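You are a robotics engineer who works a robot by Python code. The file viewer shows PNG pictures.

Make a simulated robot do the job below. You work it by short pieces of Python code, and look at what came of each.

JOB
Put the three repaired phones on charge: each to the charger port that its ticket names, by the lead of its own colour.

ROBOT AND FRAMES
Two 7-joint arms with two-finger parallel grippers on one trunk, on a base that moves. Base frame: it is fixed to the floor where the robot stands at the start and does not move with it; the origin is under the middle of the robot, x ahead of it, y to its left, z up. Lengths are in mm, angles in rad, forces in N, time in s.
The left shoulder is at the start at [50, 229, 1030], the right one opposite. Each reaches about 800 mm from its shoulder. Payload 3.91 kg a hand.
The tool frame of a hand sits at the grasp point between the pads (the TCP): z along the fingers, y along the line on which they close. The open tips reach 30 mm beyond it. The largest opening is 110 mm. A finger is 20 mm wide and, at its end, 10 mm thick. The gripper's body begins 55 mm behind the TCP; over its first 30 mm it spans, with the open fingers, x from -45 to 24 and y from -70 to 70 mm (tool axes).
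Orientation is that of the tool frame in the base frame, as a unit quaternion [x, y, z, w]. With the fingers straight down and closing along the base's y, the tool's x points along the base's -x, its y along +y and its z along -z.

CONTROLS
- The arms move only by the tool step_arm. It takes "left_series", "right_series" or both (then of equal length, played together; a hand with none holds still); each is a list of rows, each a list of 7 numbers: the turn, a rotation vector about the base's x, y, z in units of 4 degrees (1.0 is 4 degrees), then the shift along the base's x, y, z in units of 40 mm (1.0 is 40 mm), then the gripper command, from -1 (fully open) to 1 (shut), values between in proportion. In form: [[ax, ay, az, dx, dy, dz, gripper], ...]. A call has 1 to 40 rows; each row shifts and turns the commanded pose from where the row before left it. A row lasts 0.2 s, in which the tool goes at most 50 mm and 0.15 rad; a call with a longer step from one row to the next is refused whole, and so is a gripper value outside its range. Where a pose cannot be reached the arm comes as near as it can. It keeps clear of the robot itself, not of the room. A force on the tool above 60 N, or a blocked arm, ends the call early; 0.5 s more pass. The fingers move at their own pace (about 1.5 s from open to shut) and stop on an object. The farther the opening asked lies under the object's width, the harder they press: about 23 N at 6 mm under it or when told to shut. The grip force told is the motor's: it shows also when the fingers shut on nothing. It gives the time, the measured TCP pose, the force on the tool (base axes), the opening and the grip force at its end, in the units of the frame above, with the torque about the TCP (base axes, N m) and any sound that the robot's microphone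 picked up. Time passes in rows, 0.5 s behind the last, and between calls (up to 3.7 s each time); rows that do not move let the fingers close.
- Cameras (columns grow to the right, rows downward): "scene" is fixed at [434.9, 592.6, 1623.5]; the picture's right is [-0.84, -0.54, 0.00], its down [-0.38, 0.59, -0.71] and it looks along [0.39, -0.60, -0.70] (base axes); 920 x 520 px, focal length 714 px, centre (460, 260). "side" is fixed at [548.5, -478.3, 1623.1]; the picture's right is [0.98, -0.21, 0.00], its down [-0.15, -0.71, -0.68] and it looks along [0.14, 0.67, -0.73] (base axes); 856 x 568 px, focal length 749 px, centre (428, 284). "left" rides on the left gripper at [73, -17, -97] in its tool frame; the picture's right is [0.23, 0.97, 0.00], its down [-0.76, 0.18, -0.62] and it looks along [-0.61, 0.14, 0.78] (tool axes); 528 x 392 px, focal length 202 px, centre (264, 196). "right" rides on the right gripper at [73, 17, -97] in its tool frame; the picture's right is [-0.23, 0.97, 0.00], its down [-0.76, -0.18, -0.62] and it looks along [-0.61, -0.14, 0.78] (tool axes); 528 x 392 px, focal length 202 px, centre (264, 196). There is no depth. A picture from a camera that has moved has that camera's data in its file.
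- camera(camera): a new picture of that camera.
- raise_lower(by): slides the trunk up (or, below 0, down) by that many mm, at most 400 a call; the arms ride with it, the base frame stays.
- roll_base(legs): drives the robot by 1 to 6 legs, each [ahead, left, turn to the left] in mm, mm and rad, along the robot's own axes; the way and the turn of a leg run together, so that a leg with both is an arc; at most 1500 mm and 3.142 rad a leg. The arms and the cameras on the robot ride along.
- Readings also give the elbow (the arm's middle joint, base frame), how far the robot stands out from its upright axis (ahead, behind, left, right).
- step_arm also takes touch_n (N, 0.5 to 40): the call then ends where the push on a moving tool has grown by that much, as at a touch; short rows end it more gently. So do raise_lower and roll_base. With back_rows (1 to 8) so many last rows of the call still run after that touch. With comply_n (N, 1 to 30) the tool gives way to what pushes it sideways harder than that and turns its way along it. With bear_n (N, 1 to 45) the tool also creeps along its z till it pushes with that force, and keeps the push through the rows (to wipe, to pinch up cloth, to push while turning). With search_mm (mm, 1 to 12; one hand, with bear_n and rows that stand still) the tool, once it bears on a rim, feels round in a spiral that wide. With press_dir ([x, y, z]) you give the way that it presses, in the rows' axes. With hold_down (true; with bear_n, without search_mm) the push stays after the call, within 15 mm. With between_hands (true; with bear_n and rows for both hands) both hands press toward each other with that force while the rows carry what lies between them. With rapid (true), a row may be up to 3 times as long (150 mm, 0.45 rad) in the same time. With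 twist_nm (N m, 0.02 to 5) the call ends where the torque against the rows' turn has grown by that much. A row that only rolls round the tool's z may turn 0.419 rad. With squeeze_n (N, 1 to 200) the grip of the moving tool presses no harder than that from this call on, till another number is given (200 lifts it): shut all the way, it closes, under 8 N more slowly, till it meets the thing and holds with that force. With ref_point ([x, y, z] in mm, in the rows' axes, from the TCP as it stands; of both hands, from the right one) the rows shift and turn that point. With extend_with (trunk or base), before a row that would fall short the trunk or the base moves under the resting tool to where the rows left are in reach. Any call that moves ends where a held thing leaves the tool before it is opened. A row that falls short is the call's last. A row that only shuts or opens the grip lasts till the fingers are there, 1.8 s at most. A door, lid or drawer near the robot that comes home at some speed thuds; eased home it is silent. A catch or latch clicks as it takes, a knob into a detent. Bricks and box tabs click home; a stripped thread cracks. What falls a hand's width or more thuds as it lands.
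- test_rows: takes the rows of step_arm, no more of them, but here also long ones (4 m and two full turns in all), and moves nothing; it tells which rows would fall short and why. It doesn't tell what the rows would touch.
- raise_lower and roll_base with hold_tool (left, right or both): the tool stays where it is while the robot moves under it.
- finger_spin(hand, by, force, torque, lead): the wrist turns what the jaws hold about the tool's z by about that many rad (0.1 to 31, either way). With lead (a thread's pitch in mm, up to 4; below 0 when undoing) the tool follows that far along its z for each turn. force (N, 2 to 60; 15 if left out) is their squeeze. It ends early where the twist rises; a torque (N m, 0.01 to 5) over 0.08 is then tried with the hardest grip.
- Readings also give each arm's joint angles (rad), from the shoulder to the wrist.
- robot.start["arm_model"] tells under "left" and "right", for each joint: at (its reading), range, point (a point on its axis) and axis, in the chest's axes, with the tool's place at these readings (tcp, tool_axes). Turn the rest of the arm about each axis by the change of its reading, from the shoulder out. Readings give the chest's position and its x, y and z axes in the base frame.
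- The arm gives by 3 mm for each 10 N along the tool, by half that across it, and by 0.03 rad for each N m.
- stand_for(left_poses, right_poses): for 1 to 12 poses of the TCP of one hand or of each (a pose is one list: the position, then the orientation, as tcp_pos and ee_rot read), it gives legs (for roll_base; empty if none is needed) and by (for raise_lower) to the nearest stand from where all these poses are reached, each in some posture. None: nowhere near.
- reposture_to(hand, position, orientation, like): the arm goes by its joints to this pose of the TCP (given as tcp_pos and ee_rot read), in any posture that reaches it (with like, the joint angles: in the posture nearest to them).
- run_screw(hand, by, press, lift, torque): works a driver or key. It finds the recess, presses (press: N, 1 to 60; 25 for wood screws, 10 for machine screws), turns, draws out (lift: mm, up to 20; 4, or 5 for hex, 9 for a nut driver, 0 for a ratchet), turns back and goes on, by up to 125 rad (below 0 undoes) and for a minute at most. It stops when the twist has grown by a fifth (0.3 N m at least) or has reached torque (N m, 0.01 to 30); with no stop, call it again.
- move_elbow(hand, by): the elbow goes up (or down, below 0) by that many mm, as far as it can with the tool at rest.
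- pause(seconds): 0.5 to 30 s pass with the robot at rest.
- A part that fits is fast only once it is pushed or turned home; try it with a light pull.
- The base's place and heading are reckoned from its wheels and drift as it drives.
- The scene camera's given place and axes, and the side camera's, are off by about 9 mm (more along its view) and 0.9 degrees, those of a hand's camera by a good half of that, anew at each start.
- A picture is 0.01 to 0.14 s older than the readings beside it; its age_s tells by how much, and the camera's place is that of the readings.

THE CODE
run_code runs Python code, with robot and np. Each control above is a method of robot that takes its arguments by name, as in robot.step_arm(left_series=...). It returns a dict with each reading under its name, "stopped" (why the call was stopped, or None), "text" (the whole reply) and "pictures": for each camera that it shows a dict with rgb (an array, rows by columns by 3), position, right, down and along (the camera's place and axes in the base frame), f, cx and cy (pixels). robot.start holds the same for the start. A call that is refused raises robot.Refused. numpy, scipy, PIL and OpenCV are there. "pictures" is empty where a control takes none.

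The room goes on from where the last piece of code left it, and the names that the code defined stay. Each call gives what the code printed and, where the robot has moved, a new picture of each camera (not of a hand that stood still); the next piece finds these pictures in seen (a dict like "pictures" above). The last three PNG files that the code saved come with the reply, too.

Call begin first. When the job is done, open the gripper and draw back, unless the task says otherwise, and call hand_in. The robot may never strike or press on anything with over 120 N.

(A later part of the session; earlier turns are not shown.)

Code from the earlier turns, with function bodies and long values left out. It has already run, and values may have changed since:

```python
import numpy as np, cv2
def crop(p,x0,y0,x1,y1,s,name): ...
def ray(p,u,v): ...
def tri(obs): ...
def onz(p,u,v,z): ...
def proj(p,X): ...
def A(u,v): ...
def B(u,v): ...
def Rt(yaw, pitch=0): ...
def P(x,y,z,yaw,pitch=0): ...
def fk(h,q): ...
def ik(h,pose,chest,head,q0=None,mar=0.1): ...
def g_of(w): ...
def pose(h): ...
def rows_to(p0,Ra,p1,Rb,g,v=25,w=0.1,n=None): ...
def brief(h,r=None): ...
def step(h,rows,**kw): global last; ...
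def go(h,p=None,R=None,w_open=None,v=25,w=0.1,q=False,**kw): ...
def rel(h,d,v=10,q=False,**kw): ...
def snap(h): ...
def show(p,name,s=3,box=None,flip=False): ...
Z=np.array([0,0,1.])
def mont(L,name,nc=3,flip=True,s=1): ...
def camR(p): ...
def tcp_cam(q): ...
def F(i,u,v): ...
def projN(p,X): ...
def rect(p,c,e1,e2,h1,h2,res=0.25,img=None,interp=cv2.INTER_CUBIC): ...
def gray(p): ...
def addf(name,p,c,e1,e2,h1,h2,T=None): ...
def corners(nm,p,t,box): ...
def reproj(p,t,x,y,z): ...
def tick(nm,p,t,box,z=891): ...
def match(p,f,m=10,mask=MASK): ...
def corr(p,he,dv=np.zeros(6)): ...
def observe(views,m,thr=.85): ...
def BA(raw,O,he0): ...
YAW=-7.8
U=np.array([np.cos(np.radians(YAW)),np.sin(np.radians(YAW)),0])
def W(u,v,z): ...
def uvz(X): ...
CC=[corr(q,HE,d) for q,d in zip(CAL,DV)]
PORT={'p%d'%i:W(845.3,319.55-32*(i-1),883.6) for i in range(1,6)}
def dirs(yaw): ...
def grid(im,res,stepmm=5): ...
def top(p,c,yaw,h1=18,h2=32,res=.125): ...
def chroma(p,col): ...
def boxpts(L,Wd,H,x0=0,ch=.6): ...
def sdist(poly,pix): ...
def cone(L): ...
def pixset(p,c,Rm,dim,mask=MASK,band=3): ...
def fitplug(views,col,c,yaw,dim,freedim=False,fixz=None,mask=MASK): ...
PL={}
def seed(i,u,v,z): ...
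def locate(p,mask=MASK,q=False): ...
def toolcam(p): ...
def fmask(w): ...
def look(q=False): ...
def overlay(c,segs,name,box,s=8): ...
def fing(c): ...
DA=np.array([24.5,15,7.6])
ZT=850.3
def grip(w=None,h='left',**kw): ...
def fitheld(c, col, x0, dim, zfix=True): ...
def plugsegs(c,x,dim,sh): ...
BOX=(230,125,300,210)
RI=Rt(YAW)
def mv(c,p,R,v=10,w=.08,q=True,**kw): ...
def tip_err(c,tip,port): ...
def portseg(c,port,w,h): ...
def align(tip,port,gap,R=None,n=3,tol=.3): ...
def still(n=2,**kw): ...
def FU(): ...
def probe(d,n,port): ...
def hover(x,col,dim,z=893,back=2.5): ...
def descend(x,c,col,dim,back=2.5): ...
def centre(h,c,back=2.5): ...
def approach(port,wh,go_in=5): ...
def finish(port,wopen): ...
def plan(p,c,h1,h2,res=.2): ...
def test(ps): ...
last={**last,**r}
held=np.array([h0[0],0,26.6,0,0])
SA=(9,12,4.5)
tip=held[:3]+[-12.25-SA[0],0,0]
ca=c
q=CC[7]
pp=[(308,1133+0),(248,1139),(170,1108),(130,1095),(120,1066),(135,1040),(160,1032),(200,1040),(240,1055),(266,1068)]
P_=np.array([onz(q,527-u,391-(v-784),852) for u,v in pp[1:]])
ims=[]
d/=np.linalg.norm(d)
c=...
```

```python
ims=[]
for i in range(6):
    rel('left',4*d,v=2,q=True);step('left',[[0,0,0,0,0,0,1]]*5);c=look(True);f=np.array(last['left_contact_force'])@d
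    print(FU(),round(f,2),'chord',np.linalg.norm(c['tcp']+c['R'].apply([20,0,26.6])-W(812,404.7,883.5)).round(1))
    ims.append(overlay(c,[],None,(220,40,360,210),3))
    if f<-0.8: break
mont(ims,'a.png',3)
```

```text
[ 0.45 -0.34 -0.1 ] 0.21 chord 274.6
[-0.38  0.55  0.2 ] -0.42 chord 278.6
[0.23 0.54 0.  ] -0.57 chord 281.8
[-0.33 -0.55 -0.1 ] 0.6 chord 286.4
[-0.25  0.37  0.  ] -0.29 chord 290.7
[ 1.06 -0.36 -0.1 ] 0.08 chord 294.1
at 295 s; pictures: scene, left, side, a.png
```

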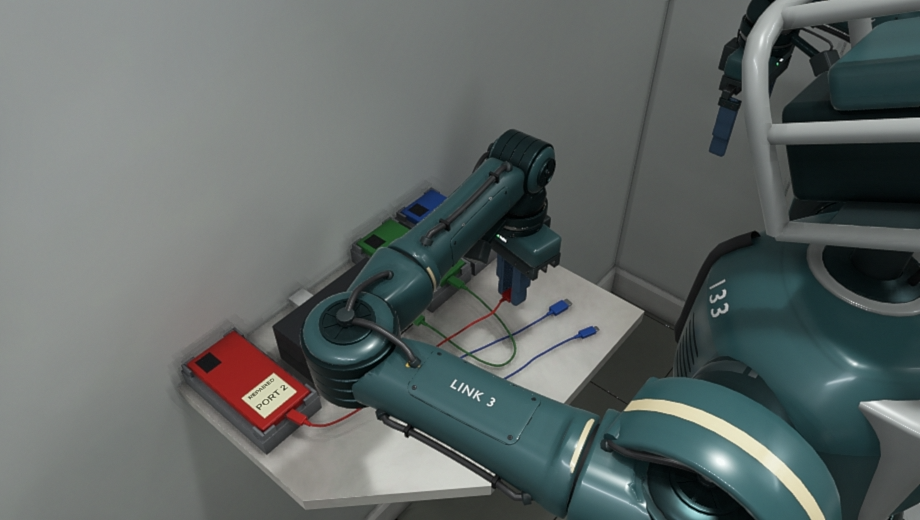

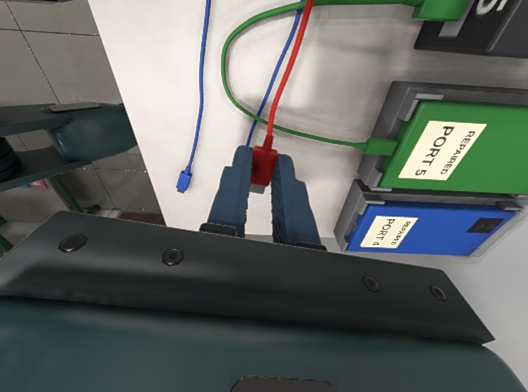

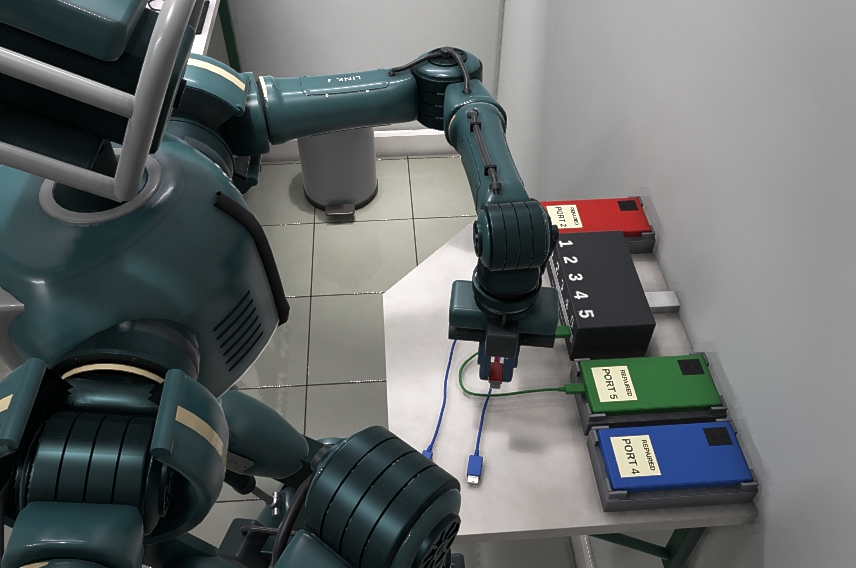

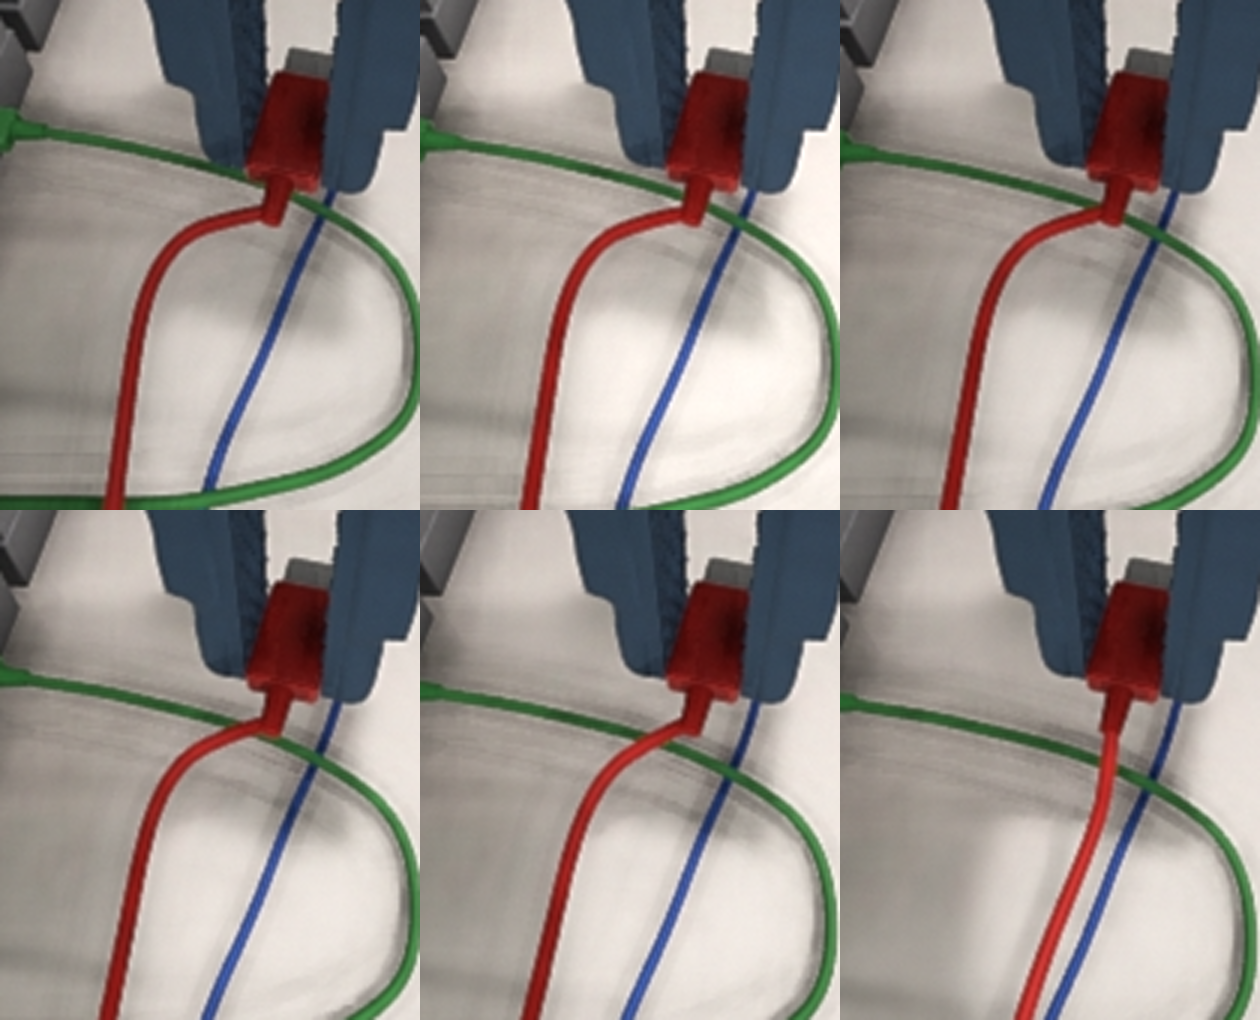

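```python
mv(c,W(770,250,945),Rt(YAW-55),v=6,w=.07);c=look(True)
mv(c,W(795,287,925),RI,v=6,w=.07);c=look(True)
mv(c,PORT['p2']-15*U+1*Z-RI.apply(tip),RI,v=6,w=.06)
c=align(tip,PORT['p2'],8)
overlay(c,plugsegs(c,held,DA,SA)+portseg(c,PORT['p2'],13.2,5.6),'b.png',BOX,8)
c=approach(PORT['p2'],(13.2,5.6),go_in=4.5)
```

```text
nf 6 tip-port uvz [-13.64   0.45   0.52] ypr [-7.72 -0.02 -0.32]
 nf 5 tip-port uvz [-8.44 -0.63 -0.03] ypr [-7.69 -0.16  0.31]
 nf 5 tip-port uvz [-8.43  0.03  0.09] ypr [-7.68 -0.14 -0.38]
 nf 5 tip-port uvz [-2.2   0.47  0.16] ypr [-7.67 -0.13 -0.34]
 nf 5 tip-port uvz [-1.57 -0.5  -0.56] ypr [-7.66  0.24  0.07]
 nf 5 tip-port uvz [-2.38 -0.   -0.39] ypr [-8.18  0.11  0.03]
left t 311.2 p [855.4, 173.3, 910.8] ypr [-8.26  0.47  0.2 ] F [-2.0, 0.7, -2.8] T [0.03, 0.15, 0.01] open 15.0 gf 23.1 stop None
    ["left joints allow a turn about the tool's z of: [3.84, -1.92]"]
loc n 5 rms 0.08 tcp uvz [823.93 287.97 910.02] ypr [-8.17  0.4   0.05] read [823.97 287.79 910.8 ]
[ 1.12  0.29 -0.34]
at 311 s; pictures: scene, left, side, b.png, a.png
```

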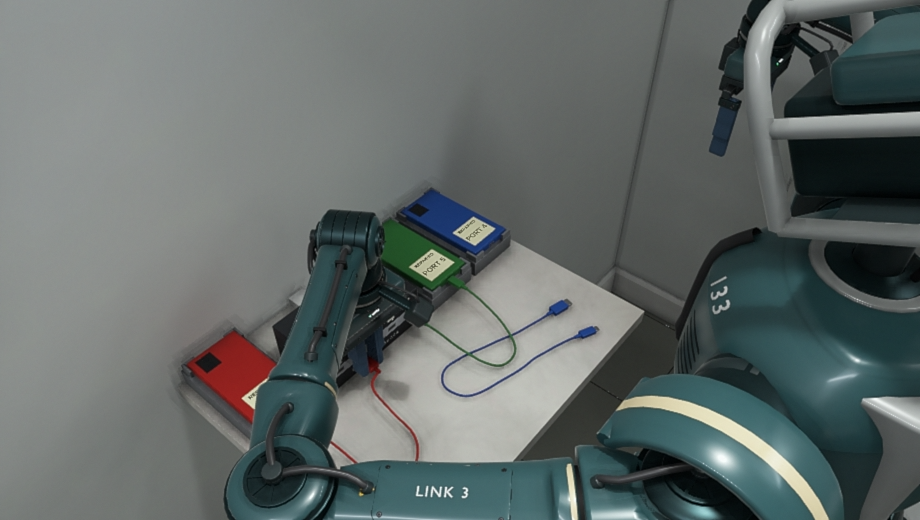

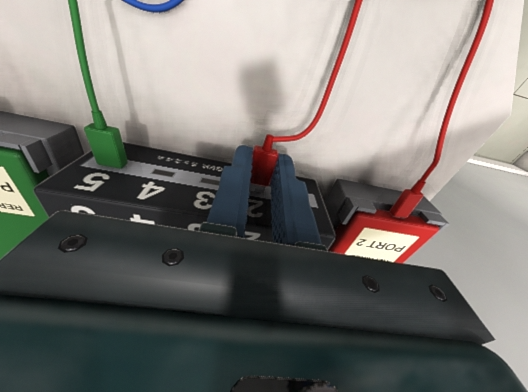

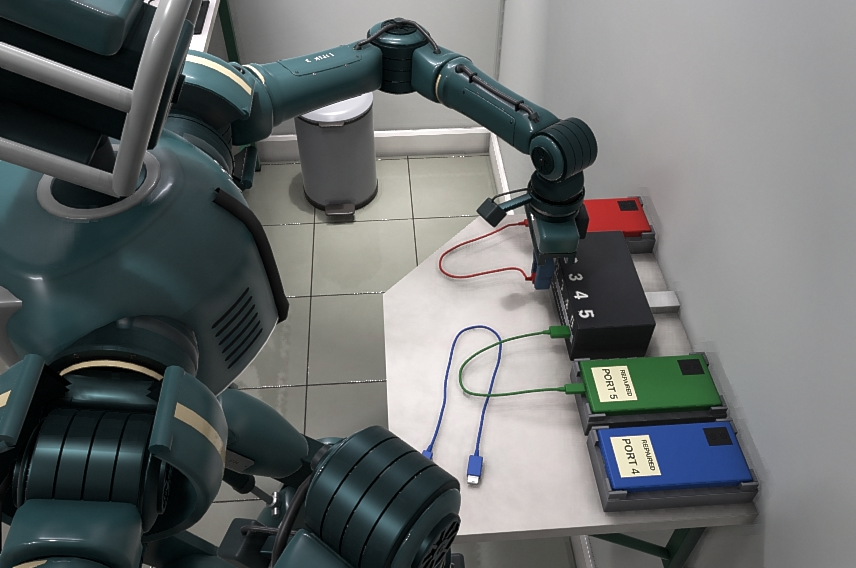

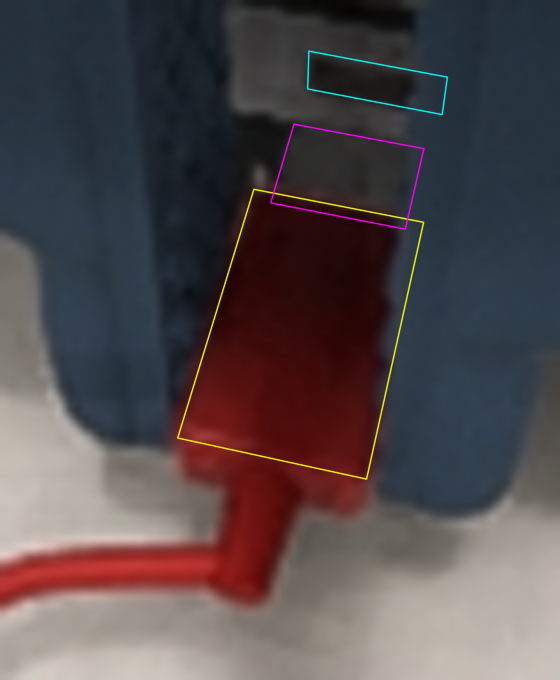

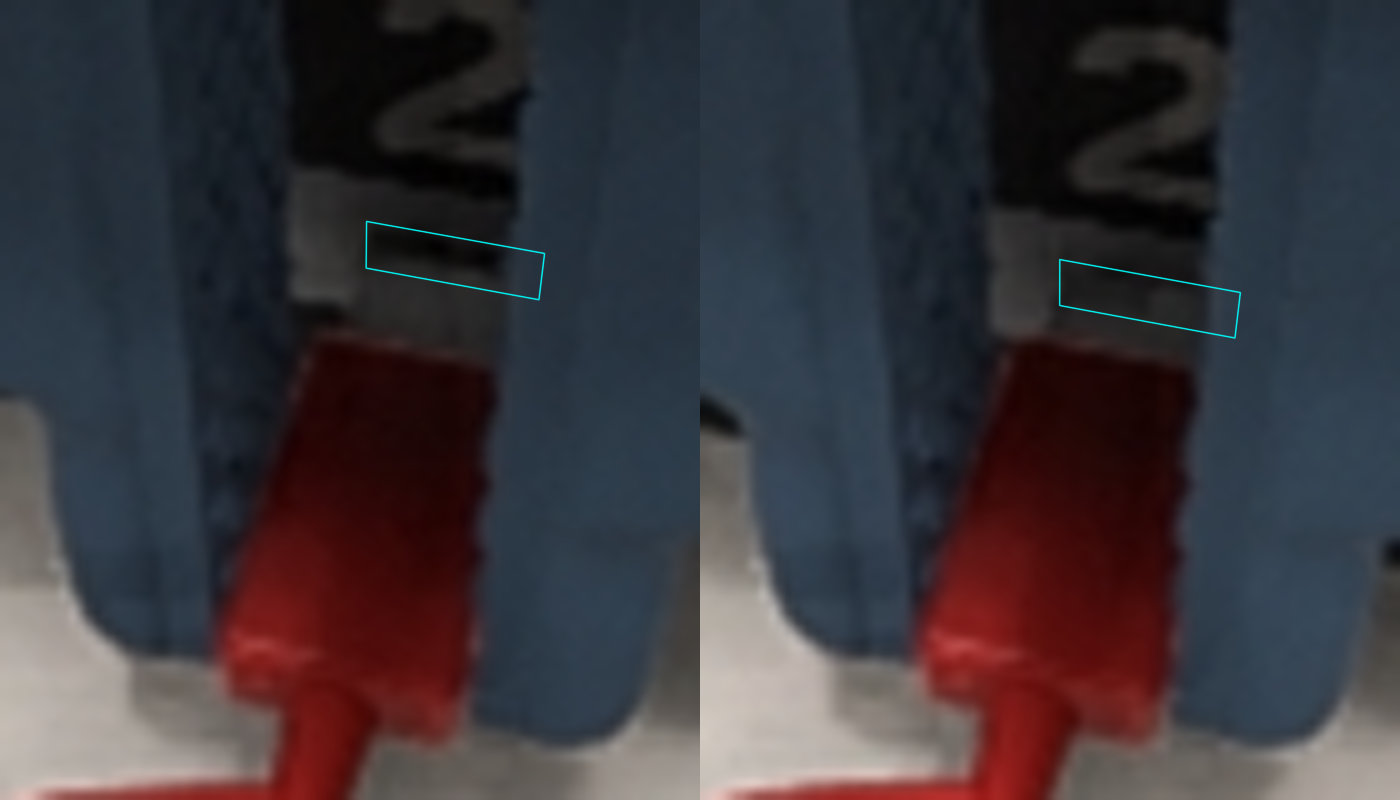

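```python
still(3,bear_n=12,search_mm=2.5,press_dir=U.tolist())
c=look();print(tip_err(c,tip,PORT['p2']))
overlay(c,portseg(c,PORT['p2'],13.2,5.6)+plugsegs(c,held,DA,SA)[:1],'a.png',(230,140,300,220),10);
```

```text
left t 314.5 p [862.6, 170.9, 910.6] ypr [-8.14  1.43  0.7 ] F [1.2, -1.1, -0.2] T [0.02, -0.05, 0.01] open 15.0 gf 22.6 stop stopped in row 3 (left hand): it sank and bears again, or is held from two sides; the commanded pose is now the measured one
    ["left joints allow a turn about the tool's z of: [3.84, -2.094]", 'the left tool went since the first touch: [6.0, -1.5, 0.2]', 'heard: snap', 'stopped in row 3 (left hand): it sank and bears again, or is held from two sides; the commanded pose is now the measured one']
loc n 5 rms 0.11 tcp uvz [831.34 287.26 910.31] ypr [-7.98  1.38  0.59] read [831.43 286.39 910.6 ]
[ 8.07 -0.09 -0.43]
at 314 s; pictures: scene, left, side, a.png
```

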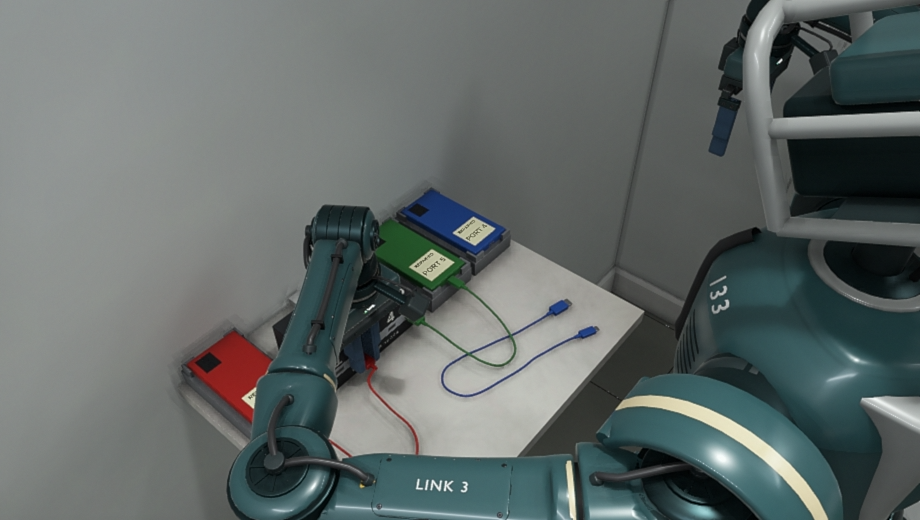

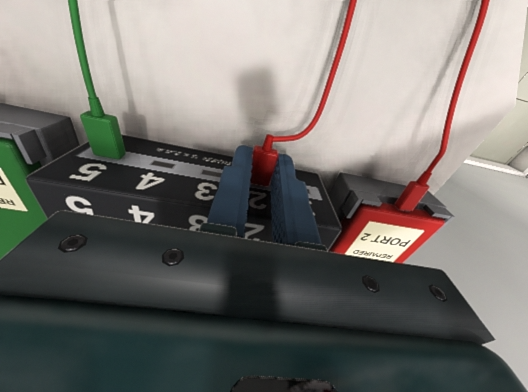

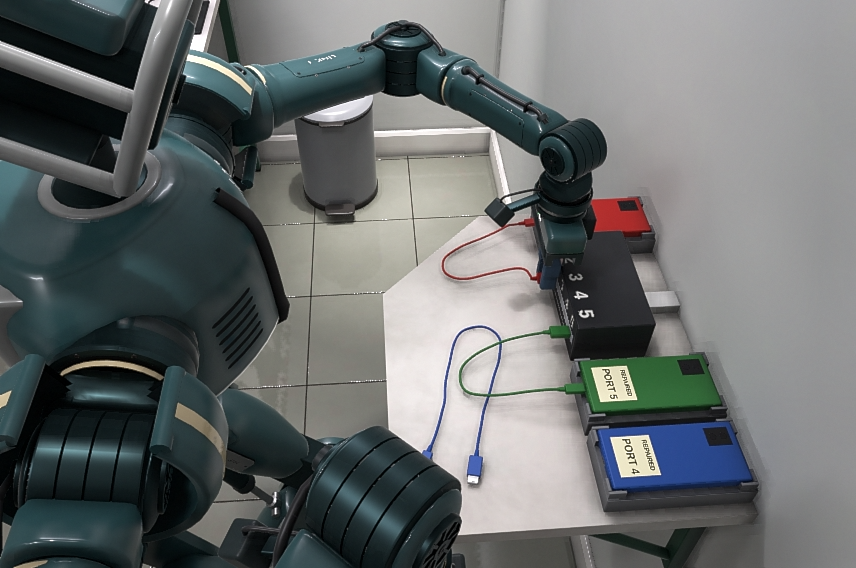

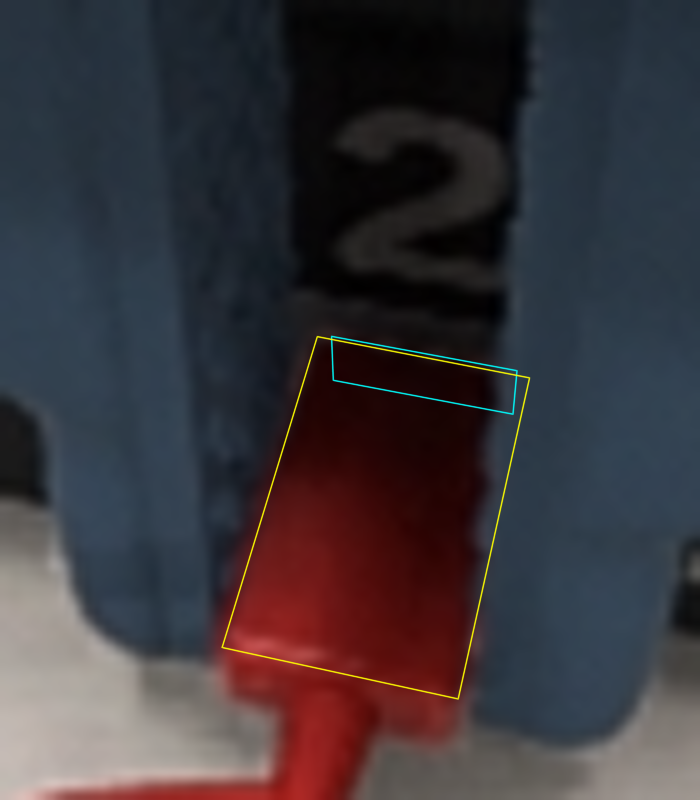

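```python
def verify(port):
    for i in range(7):
        probe(0.8,1,port)
        if FU()[0]<-8: break
    probe(-0.8,12,port)
    for i in range(8):
        probe(0.9,1,port)
        if FU()[0]<-4: break
    probe(-0.8,1,port)
verify(PORT['p2'])
```

```text
d 0.8 F [ 1.03 -0.16  0.4 ] tip [ 8.04 -0.08 -0.43] [] None
 d 0.8 F [ 1.32 -0.02  0.6 ] tip [ 8.04 -0.08 -0.44] [] None
 d 0.8 F [-3.01  0.6   1.  ] tip [ 8.11 -0.12 -0.51] [] None
 d 0.8 F [-5.22 -0.21  1.4 ] tip [ 8.11 -0.12 -0.53] [] None
 d 0.8 F [-8.3  -0.53  1.1 ] tip [ 8.11 -0.1  -0.53] [] None
 d -0.8 F [-4.22 -0.88 -0.5 ] tip [ 8.16 -0.12 -0.53] [] None
 d -0.8 F [-5.19 -0.41  0.7 ] tip [ 8.17 -0.13 -0.56] [] None
 d -0.8 F [-3.53  1.43  0.6 ] tip [ 8.07 -0.06 -0.44] [] None
 d -0.8 F [ 0.16 -1.19 -0.1 ] tip [ 8.08 -0.11 -0.45] [] None
 d -0.8 F [-0.65  0.31  0.2 ] tip [ 8.08 -0.11 -0.45] [] None
 d -0.8 F [ 3.42  0.07 -0.7 ] tip [ 8.1  -0.11 -0.46] [] None
 d 0.9 F [ 4.03 -0.66 -0.3 ] tip [ 8.1  -0.12 -0.48] [] None
 d 0.9 F [0.5  0.07 0.3 ] tip [ 8.08 -0.13 -0.46] [] None
 d 0.9 F [-3.08  1.09  2.5 ] tip [ 8.08 -0.1  -0.48] [] None
 d 0.9 F [-3.13  1.49  2.9 ] tip [ 8.1  -0.11 -0.49] [] None
 d 0.9 F [-7.44  0.5   3.3 ] tip [ 8.13 -0.15 -0.57] [] None
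 d -0.8 F [-6.76  2.2   3.8 ] tip [ 8.14 -0.16 -0.58] [] None
at 330 s; pictures: scene, side
```

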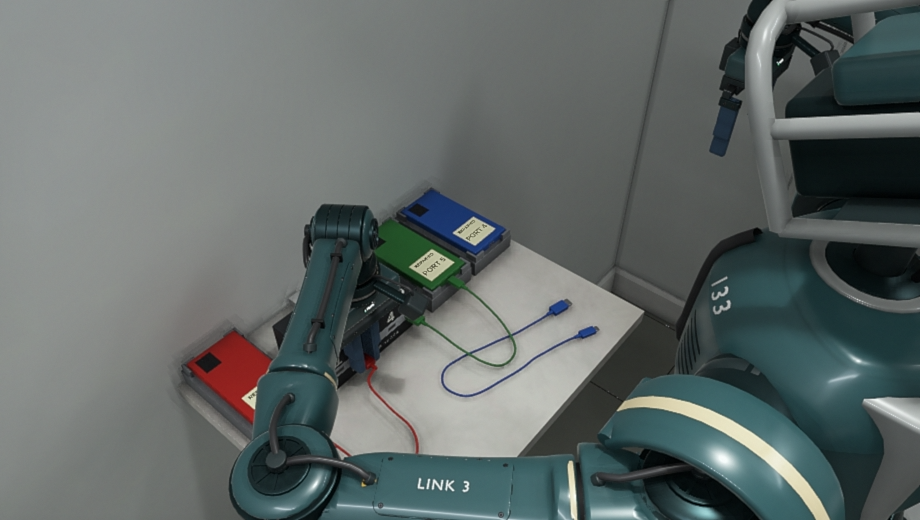

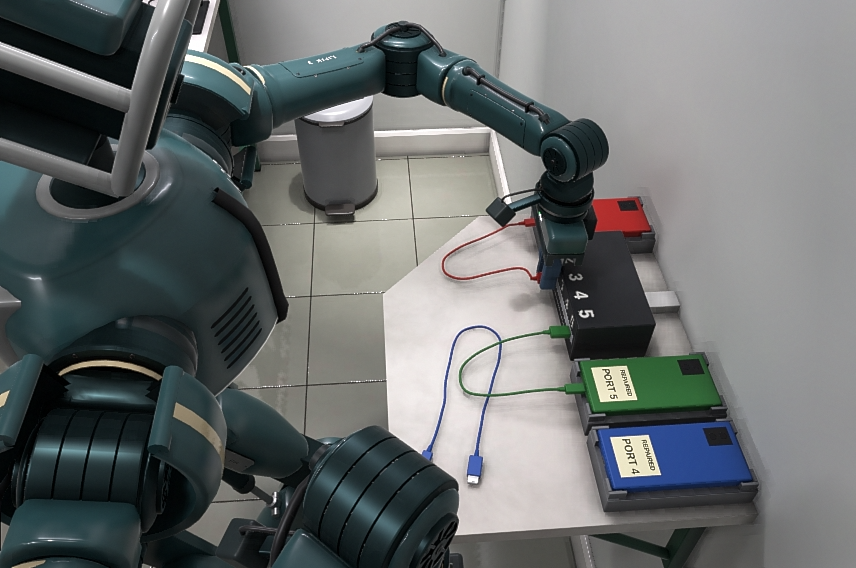

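```python
probe(-0.8,2,PORT['p2'])
grip(23)
rel('left',15*Z-0.5*U,v=4,q=True);rel('left',35*Z-6*U,v=8,q=True)
go('left',W(880,255,975),Rt(YAW,0),w_open=110,q=True)
c=look();cA=c
mont([top(c,PORT['p2']+3.8*Z-8*U,YAW,25,35,.1),top(c,PORT['p5']+3.8*Z-8*U,YAW,25,35,.1)],'a.png',2)
x=PL['BA'].copy();x[2]=ZT+3.8
go('left',W(705,30,965),Rt(x[3]),w_open=28,q=True)
c=look();x=fitplug([c],'B',x[:3],x[3],DA,fixz=x[2],mask=None)
x,c=hover(x,'B',DA)
overlay(c,fing(c),'b.png',(190,80,340,230),6);
```

```text
d -0.8 F [-4.97 -0.58  2.4 ] tip [ 8.19 -0.19 -0.59] [] None
 d -0.8 F [-3.77  1.    1.8 ] tip [ 8.1  -0.13 -0.5 ] [] None
left t 332.7 p [862.6, 170.8, 910.7] ypr [-8.02  1.77  0.68] F [-0.4, 0.3, 0.3] T [-0.02, 0.01, 0.04] open 23.1 gf 0.1 stop None
    ["left joints allow a turn about the tool's z of: [3.84, -2.094]"]
loc n 15 rms 0.15 tcp uvz [881.52 255.12 973.88] ypr [-8.1   0.62 -0.05] read [880.32 255.84 973.7 ]
loc n 6 rms 0.14 tcp uvz [705.43  29.98 962.95] ypr [-111.12   -0.39   -0.28] read [704.82  28.72 964.1 ]
B 1 views [ 701.95  -72.22  854.1  -111.35   24.5    15.      7.6 ] rms 0.086 bottom 850.3
loc n 1 rms 0.0 tcp uvz [704.97  26.86 894.57] ypr [-111.18    0.1     0.01] read [704.92  25.81 894.7 ]
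B 1 views [ 701.65  -71.2   854.1  -112.04   24.5    15.      7.6 ] rms 0.106 bottom 850.3
plug in tool [-2.23  0.36 40.47]
at 342 s; pictures: scene, left, side, a.png, b.png
```

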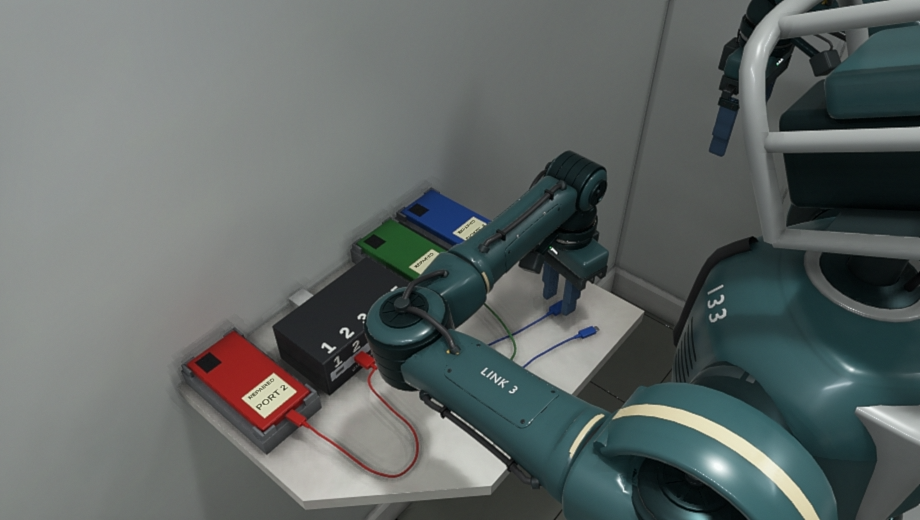

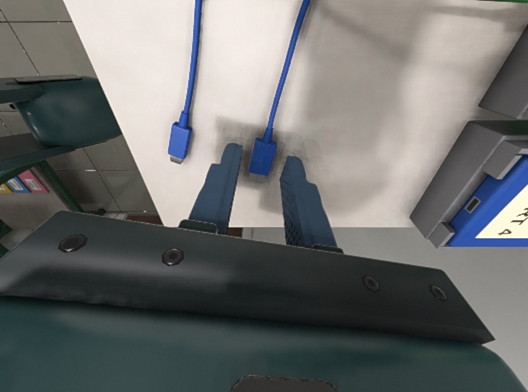

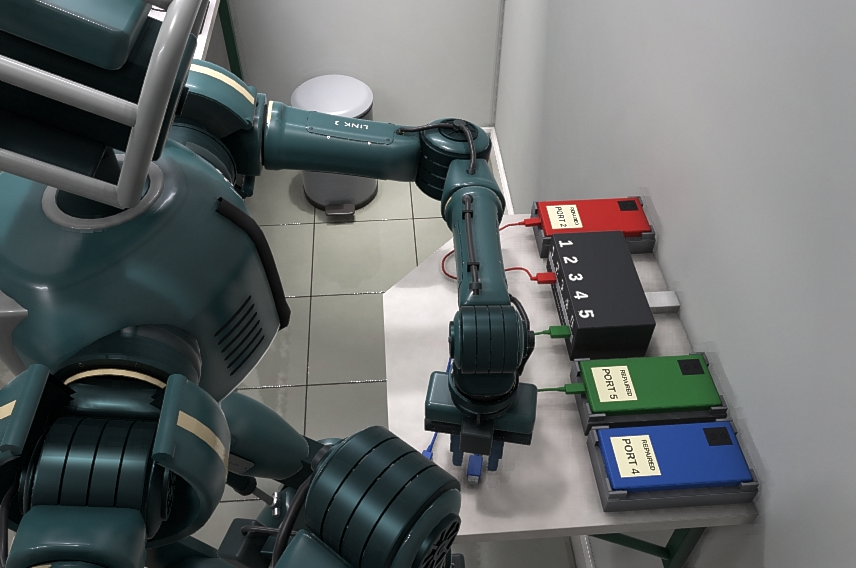

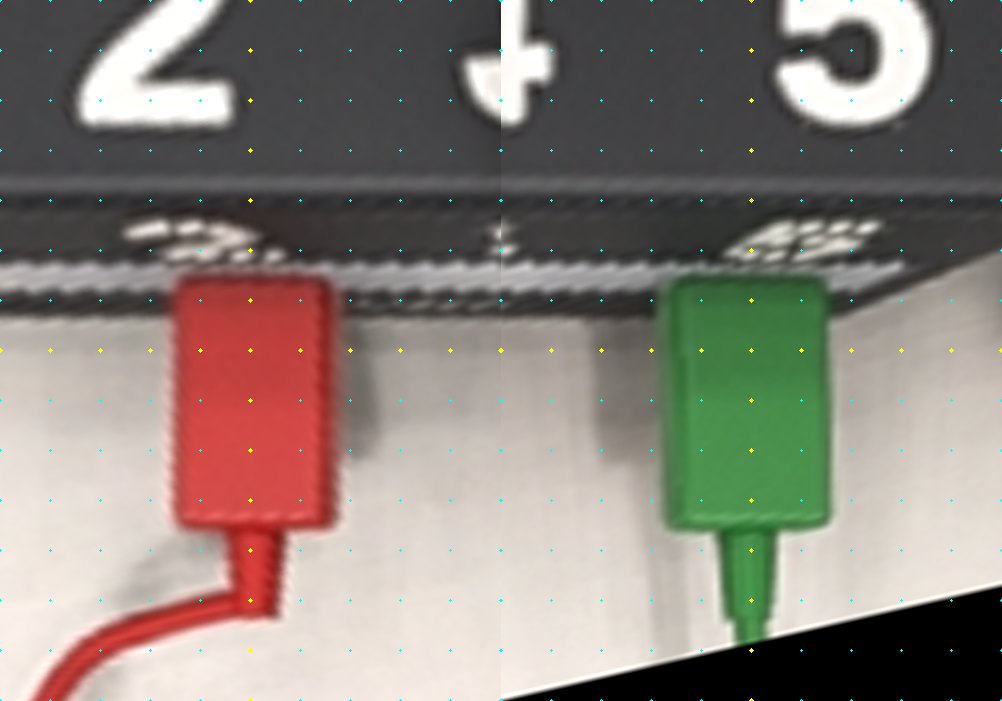

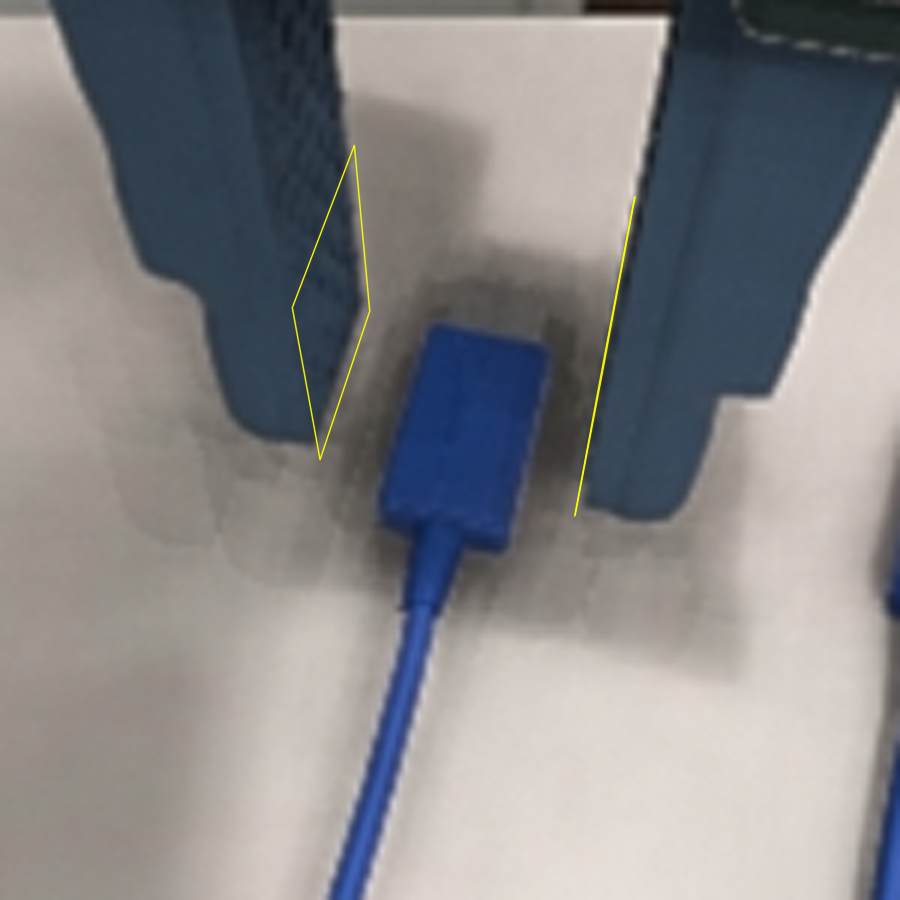

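```python
held,c=descend(x,c,'B',DA)
centre(held,c);c0=look(True);h0=fitheld(c0,'B',[-2.5,0,26.6,0,0],DA);print(h0)
grip();c1=look(True)
rel('left',15*Z,v=4,q=True);c2=look(True)
held=np.array([h0[0],0,26.6,0,0]);tip=held[:3]+[-12.25-SA[0],0,0]
mont([overlay(c0,plugsegs(c0,h0,DA,SA),None,BOX,8),overlay(c1,[],None,BOX,8),overlay(c2,plugsegs(c2,held,DA,SA),None,BOX,8)],'a.png',3)
test([(W(630,-40,900),Rt(-118)),(W(630,-40,1020),Rt(-118)),(W(700,120,1020),Rt(-60)),(W(780,225,950),RI)])
```

```text
left t 345.9 p [701.0, -71.3, 880.6] ypr [-112.17    0.      0.  ] F [-0.5, -0.3, 0.2] T [0.0, 0.06, -0.03] open 28.3 gf 0.2 stop stopped in row 10 (left hand): the force on the tool changed by as much as was asked; the commanded pose now lies on the row's line, as far along as the tool got
    ["left joints allow a turn about the tool's z of: [2.793, -3.316]", "stopped in row 10 (left hand): the force on the tool changed by as much as was asked; the commanded pose now lies on the row's line, as far along as the tool got"]
loc n 1 rms 0.01 tcp uvz [705.27  27.25 880.12] ypr [-112.12   -0.05   -0.08] read [704.19  24.5  880.6 ]
held [-3.39  0.2  26.6  -0.   -0.21]
[-2.28  0.04 26.6  -0.   -0.3 ]
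left t 347.8 p [701.7, -72.2, 880.6] ypr [-112.18    0.06   -0.1 ] F [0.1, 0.8, 0.1] T [-0.01, -0.01, 0.02] open 15.1 gf 23.0 stop None
    ["left joints allow a turn about the tool's z of: [2.793, -3.316]"]
9 every row is in reach
at 349 s; pictures: scene, left, side, a.png
```

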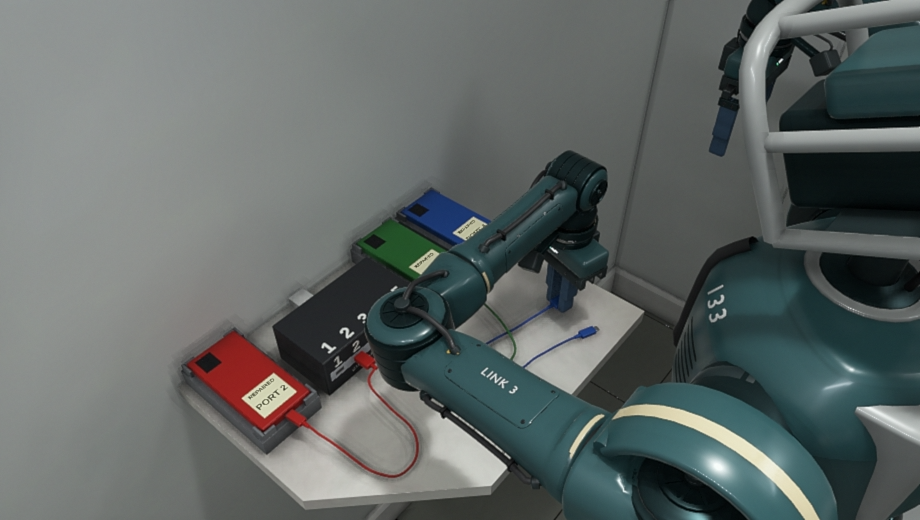

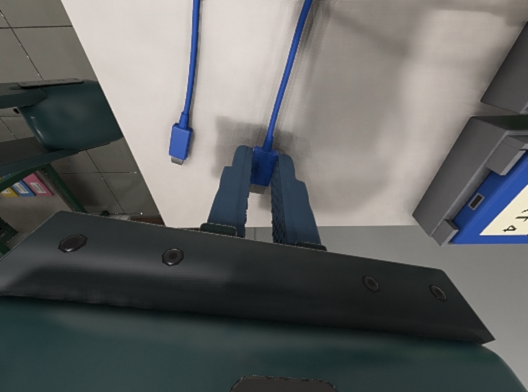

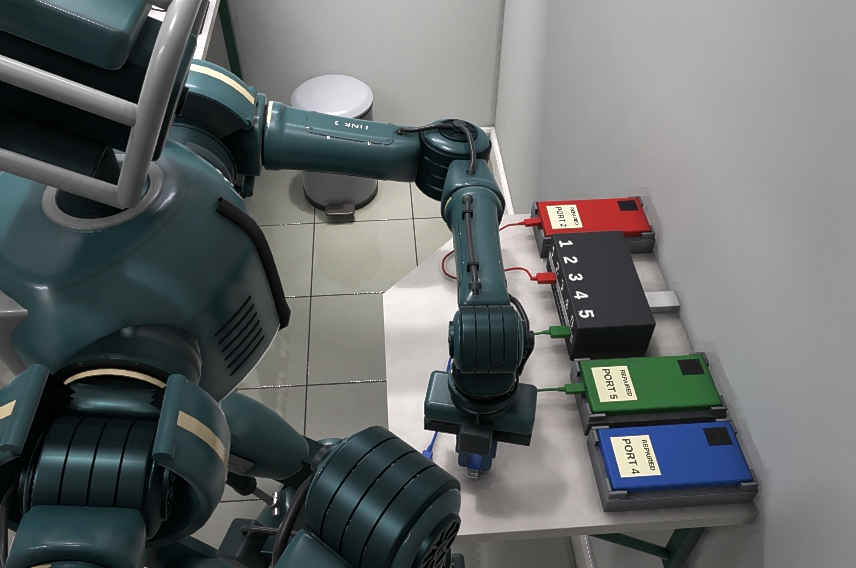

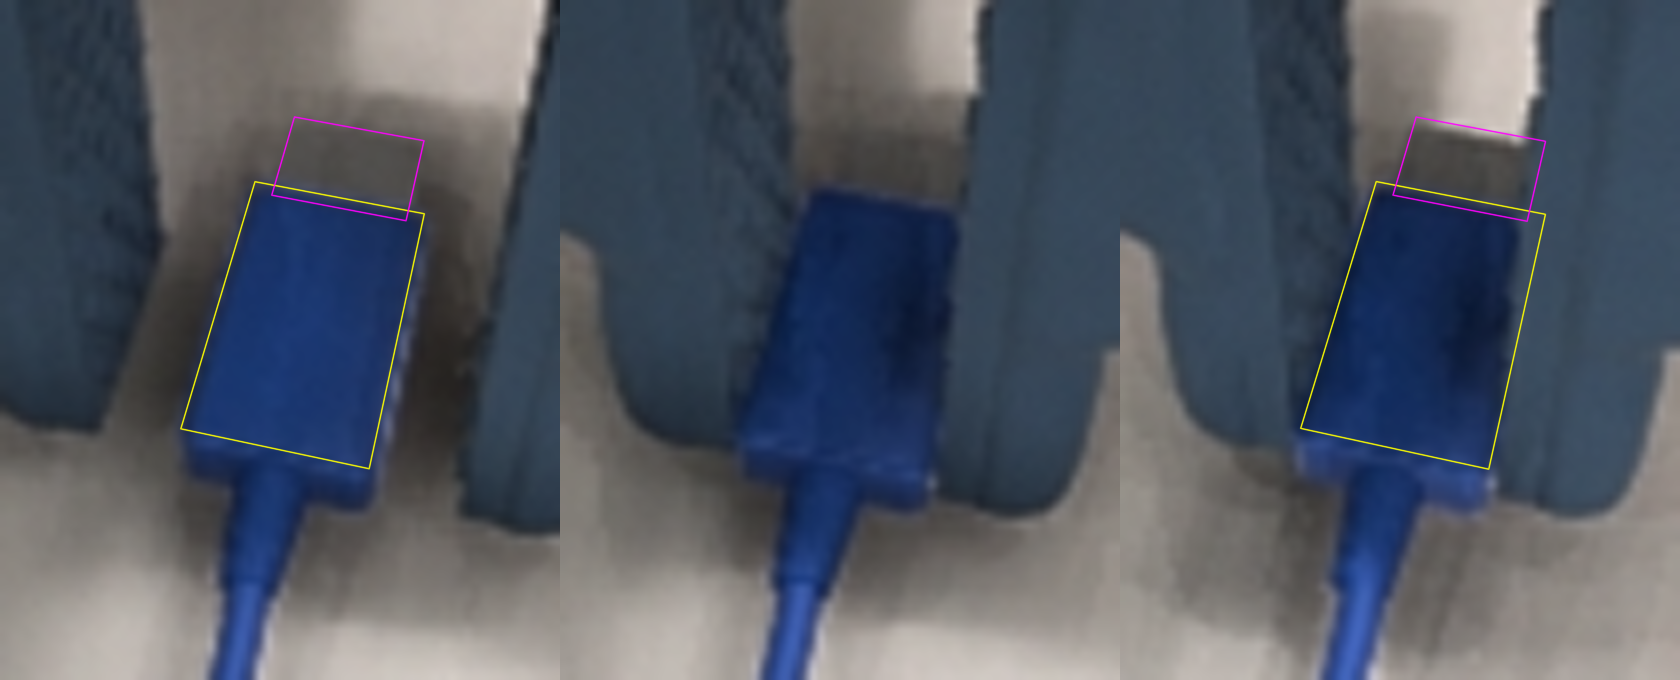

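```python
held[0]=-1.9;tip=held[:3]+[-12.25-SA[0],0,0]
mv(c2,W(635,-35,912),Rt(-118),v=5,q=False)
pr=snap('right');show(pr,'a.png',5,(348,20,528,240))
```

```text
left t 353.2 p [622.6, -121.9, 913.2] ypr [-117.99   -0.28    0.24] F [-0.7, 0.6, 0.6] T [0.0, 0.0, 0.03] open 15.1 gf 23.0 stop None
    ["left joints allow a turn about the tool's z of: [2.793, -3.142]"]
at 354 s; pictures: scene, left, side, a.png
```

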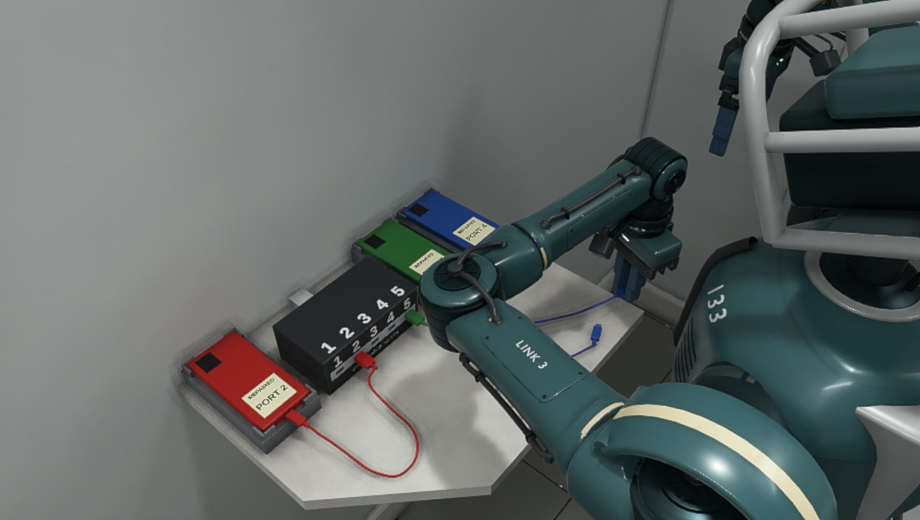

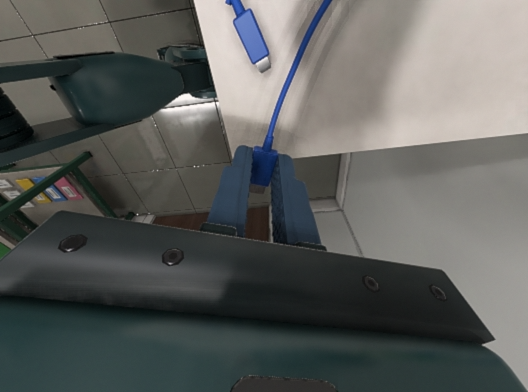

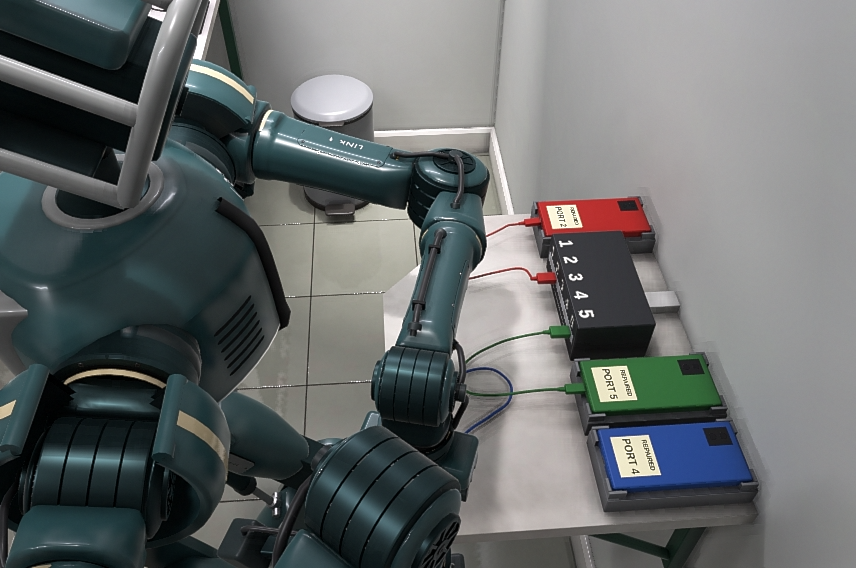

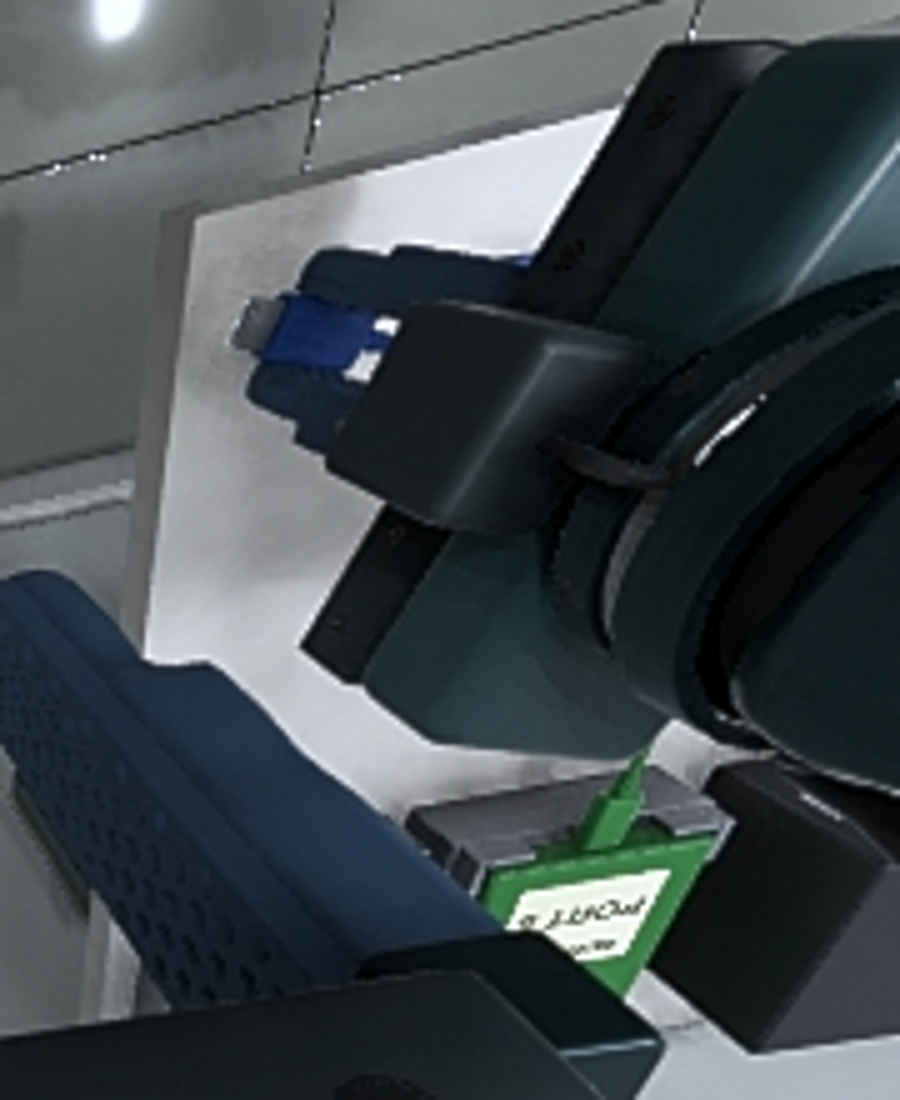

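```python
test([(W(680,-75,1060),Rt(-110))])
go('left',W(680,-75,1060),Rt(-110),v=6)
show(snap('side'),'a.png',3,(380,280,700,568))
```

```text
2 every row is in reach
left t 360.0 p [663.3, -168.7, 1059.2] ypr [-109.79   -0.16    0.03] F [-0.3, 0.4, -0.3] T [-0.01, 0.0, 0.0] open 15.1 gf 23.0 stop None
    ["left joints allow a turn about the tool's z of: [2.793, -3.316]"]
at 360 s; pictures: scene, left, side, a.png
```

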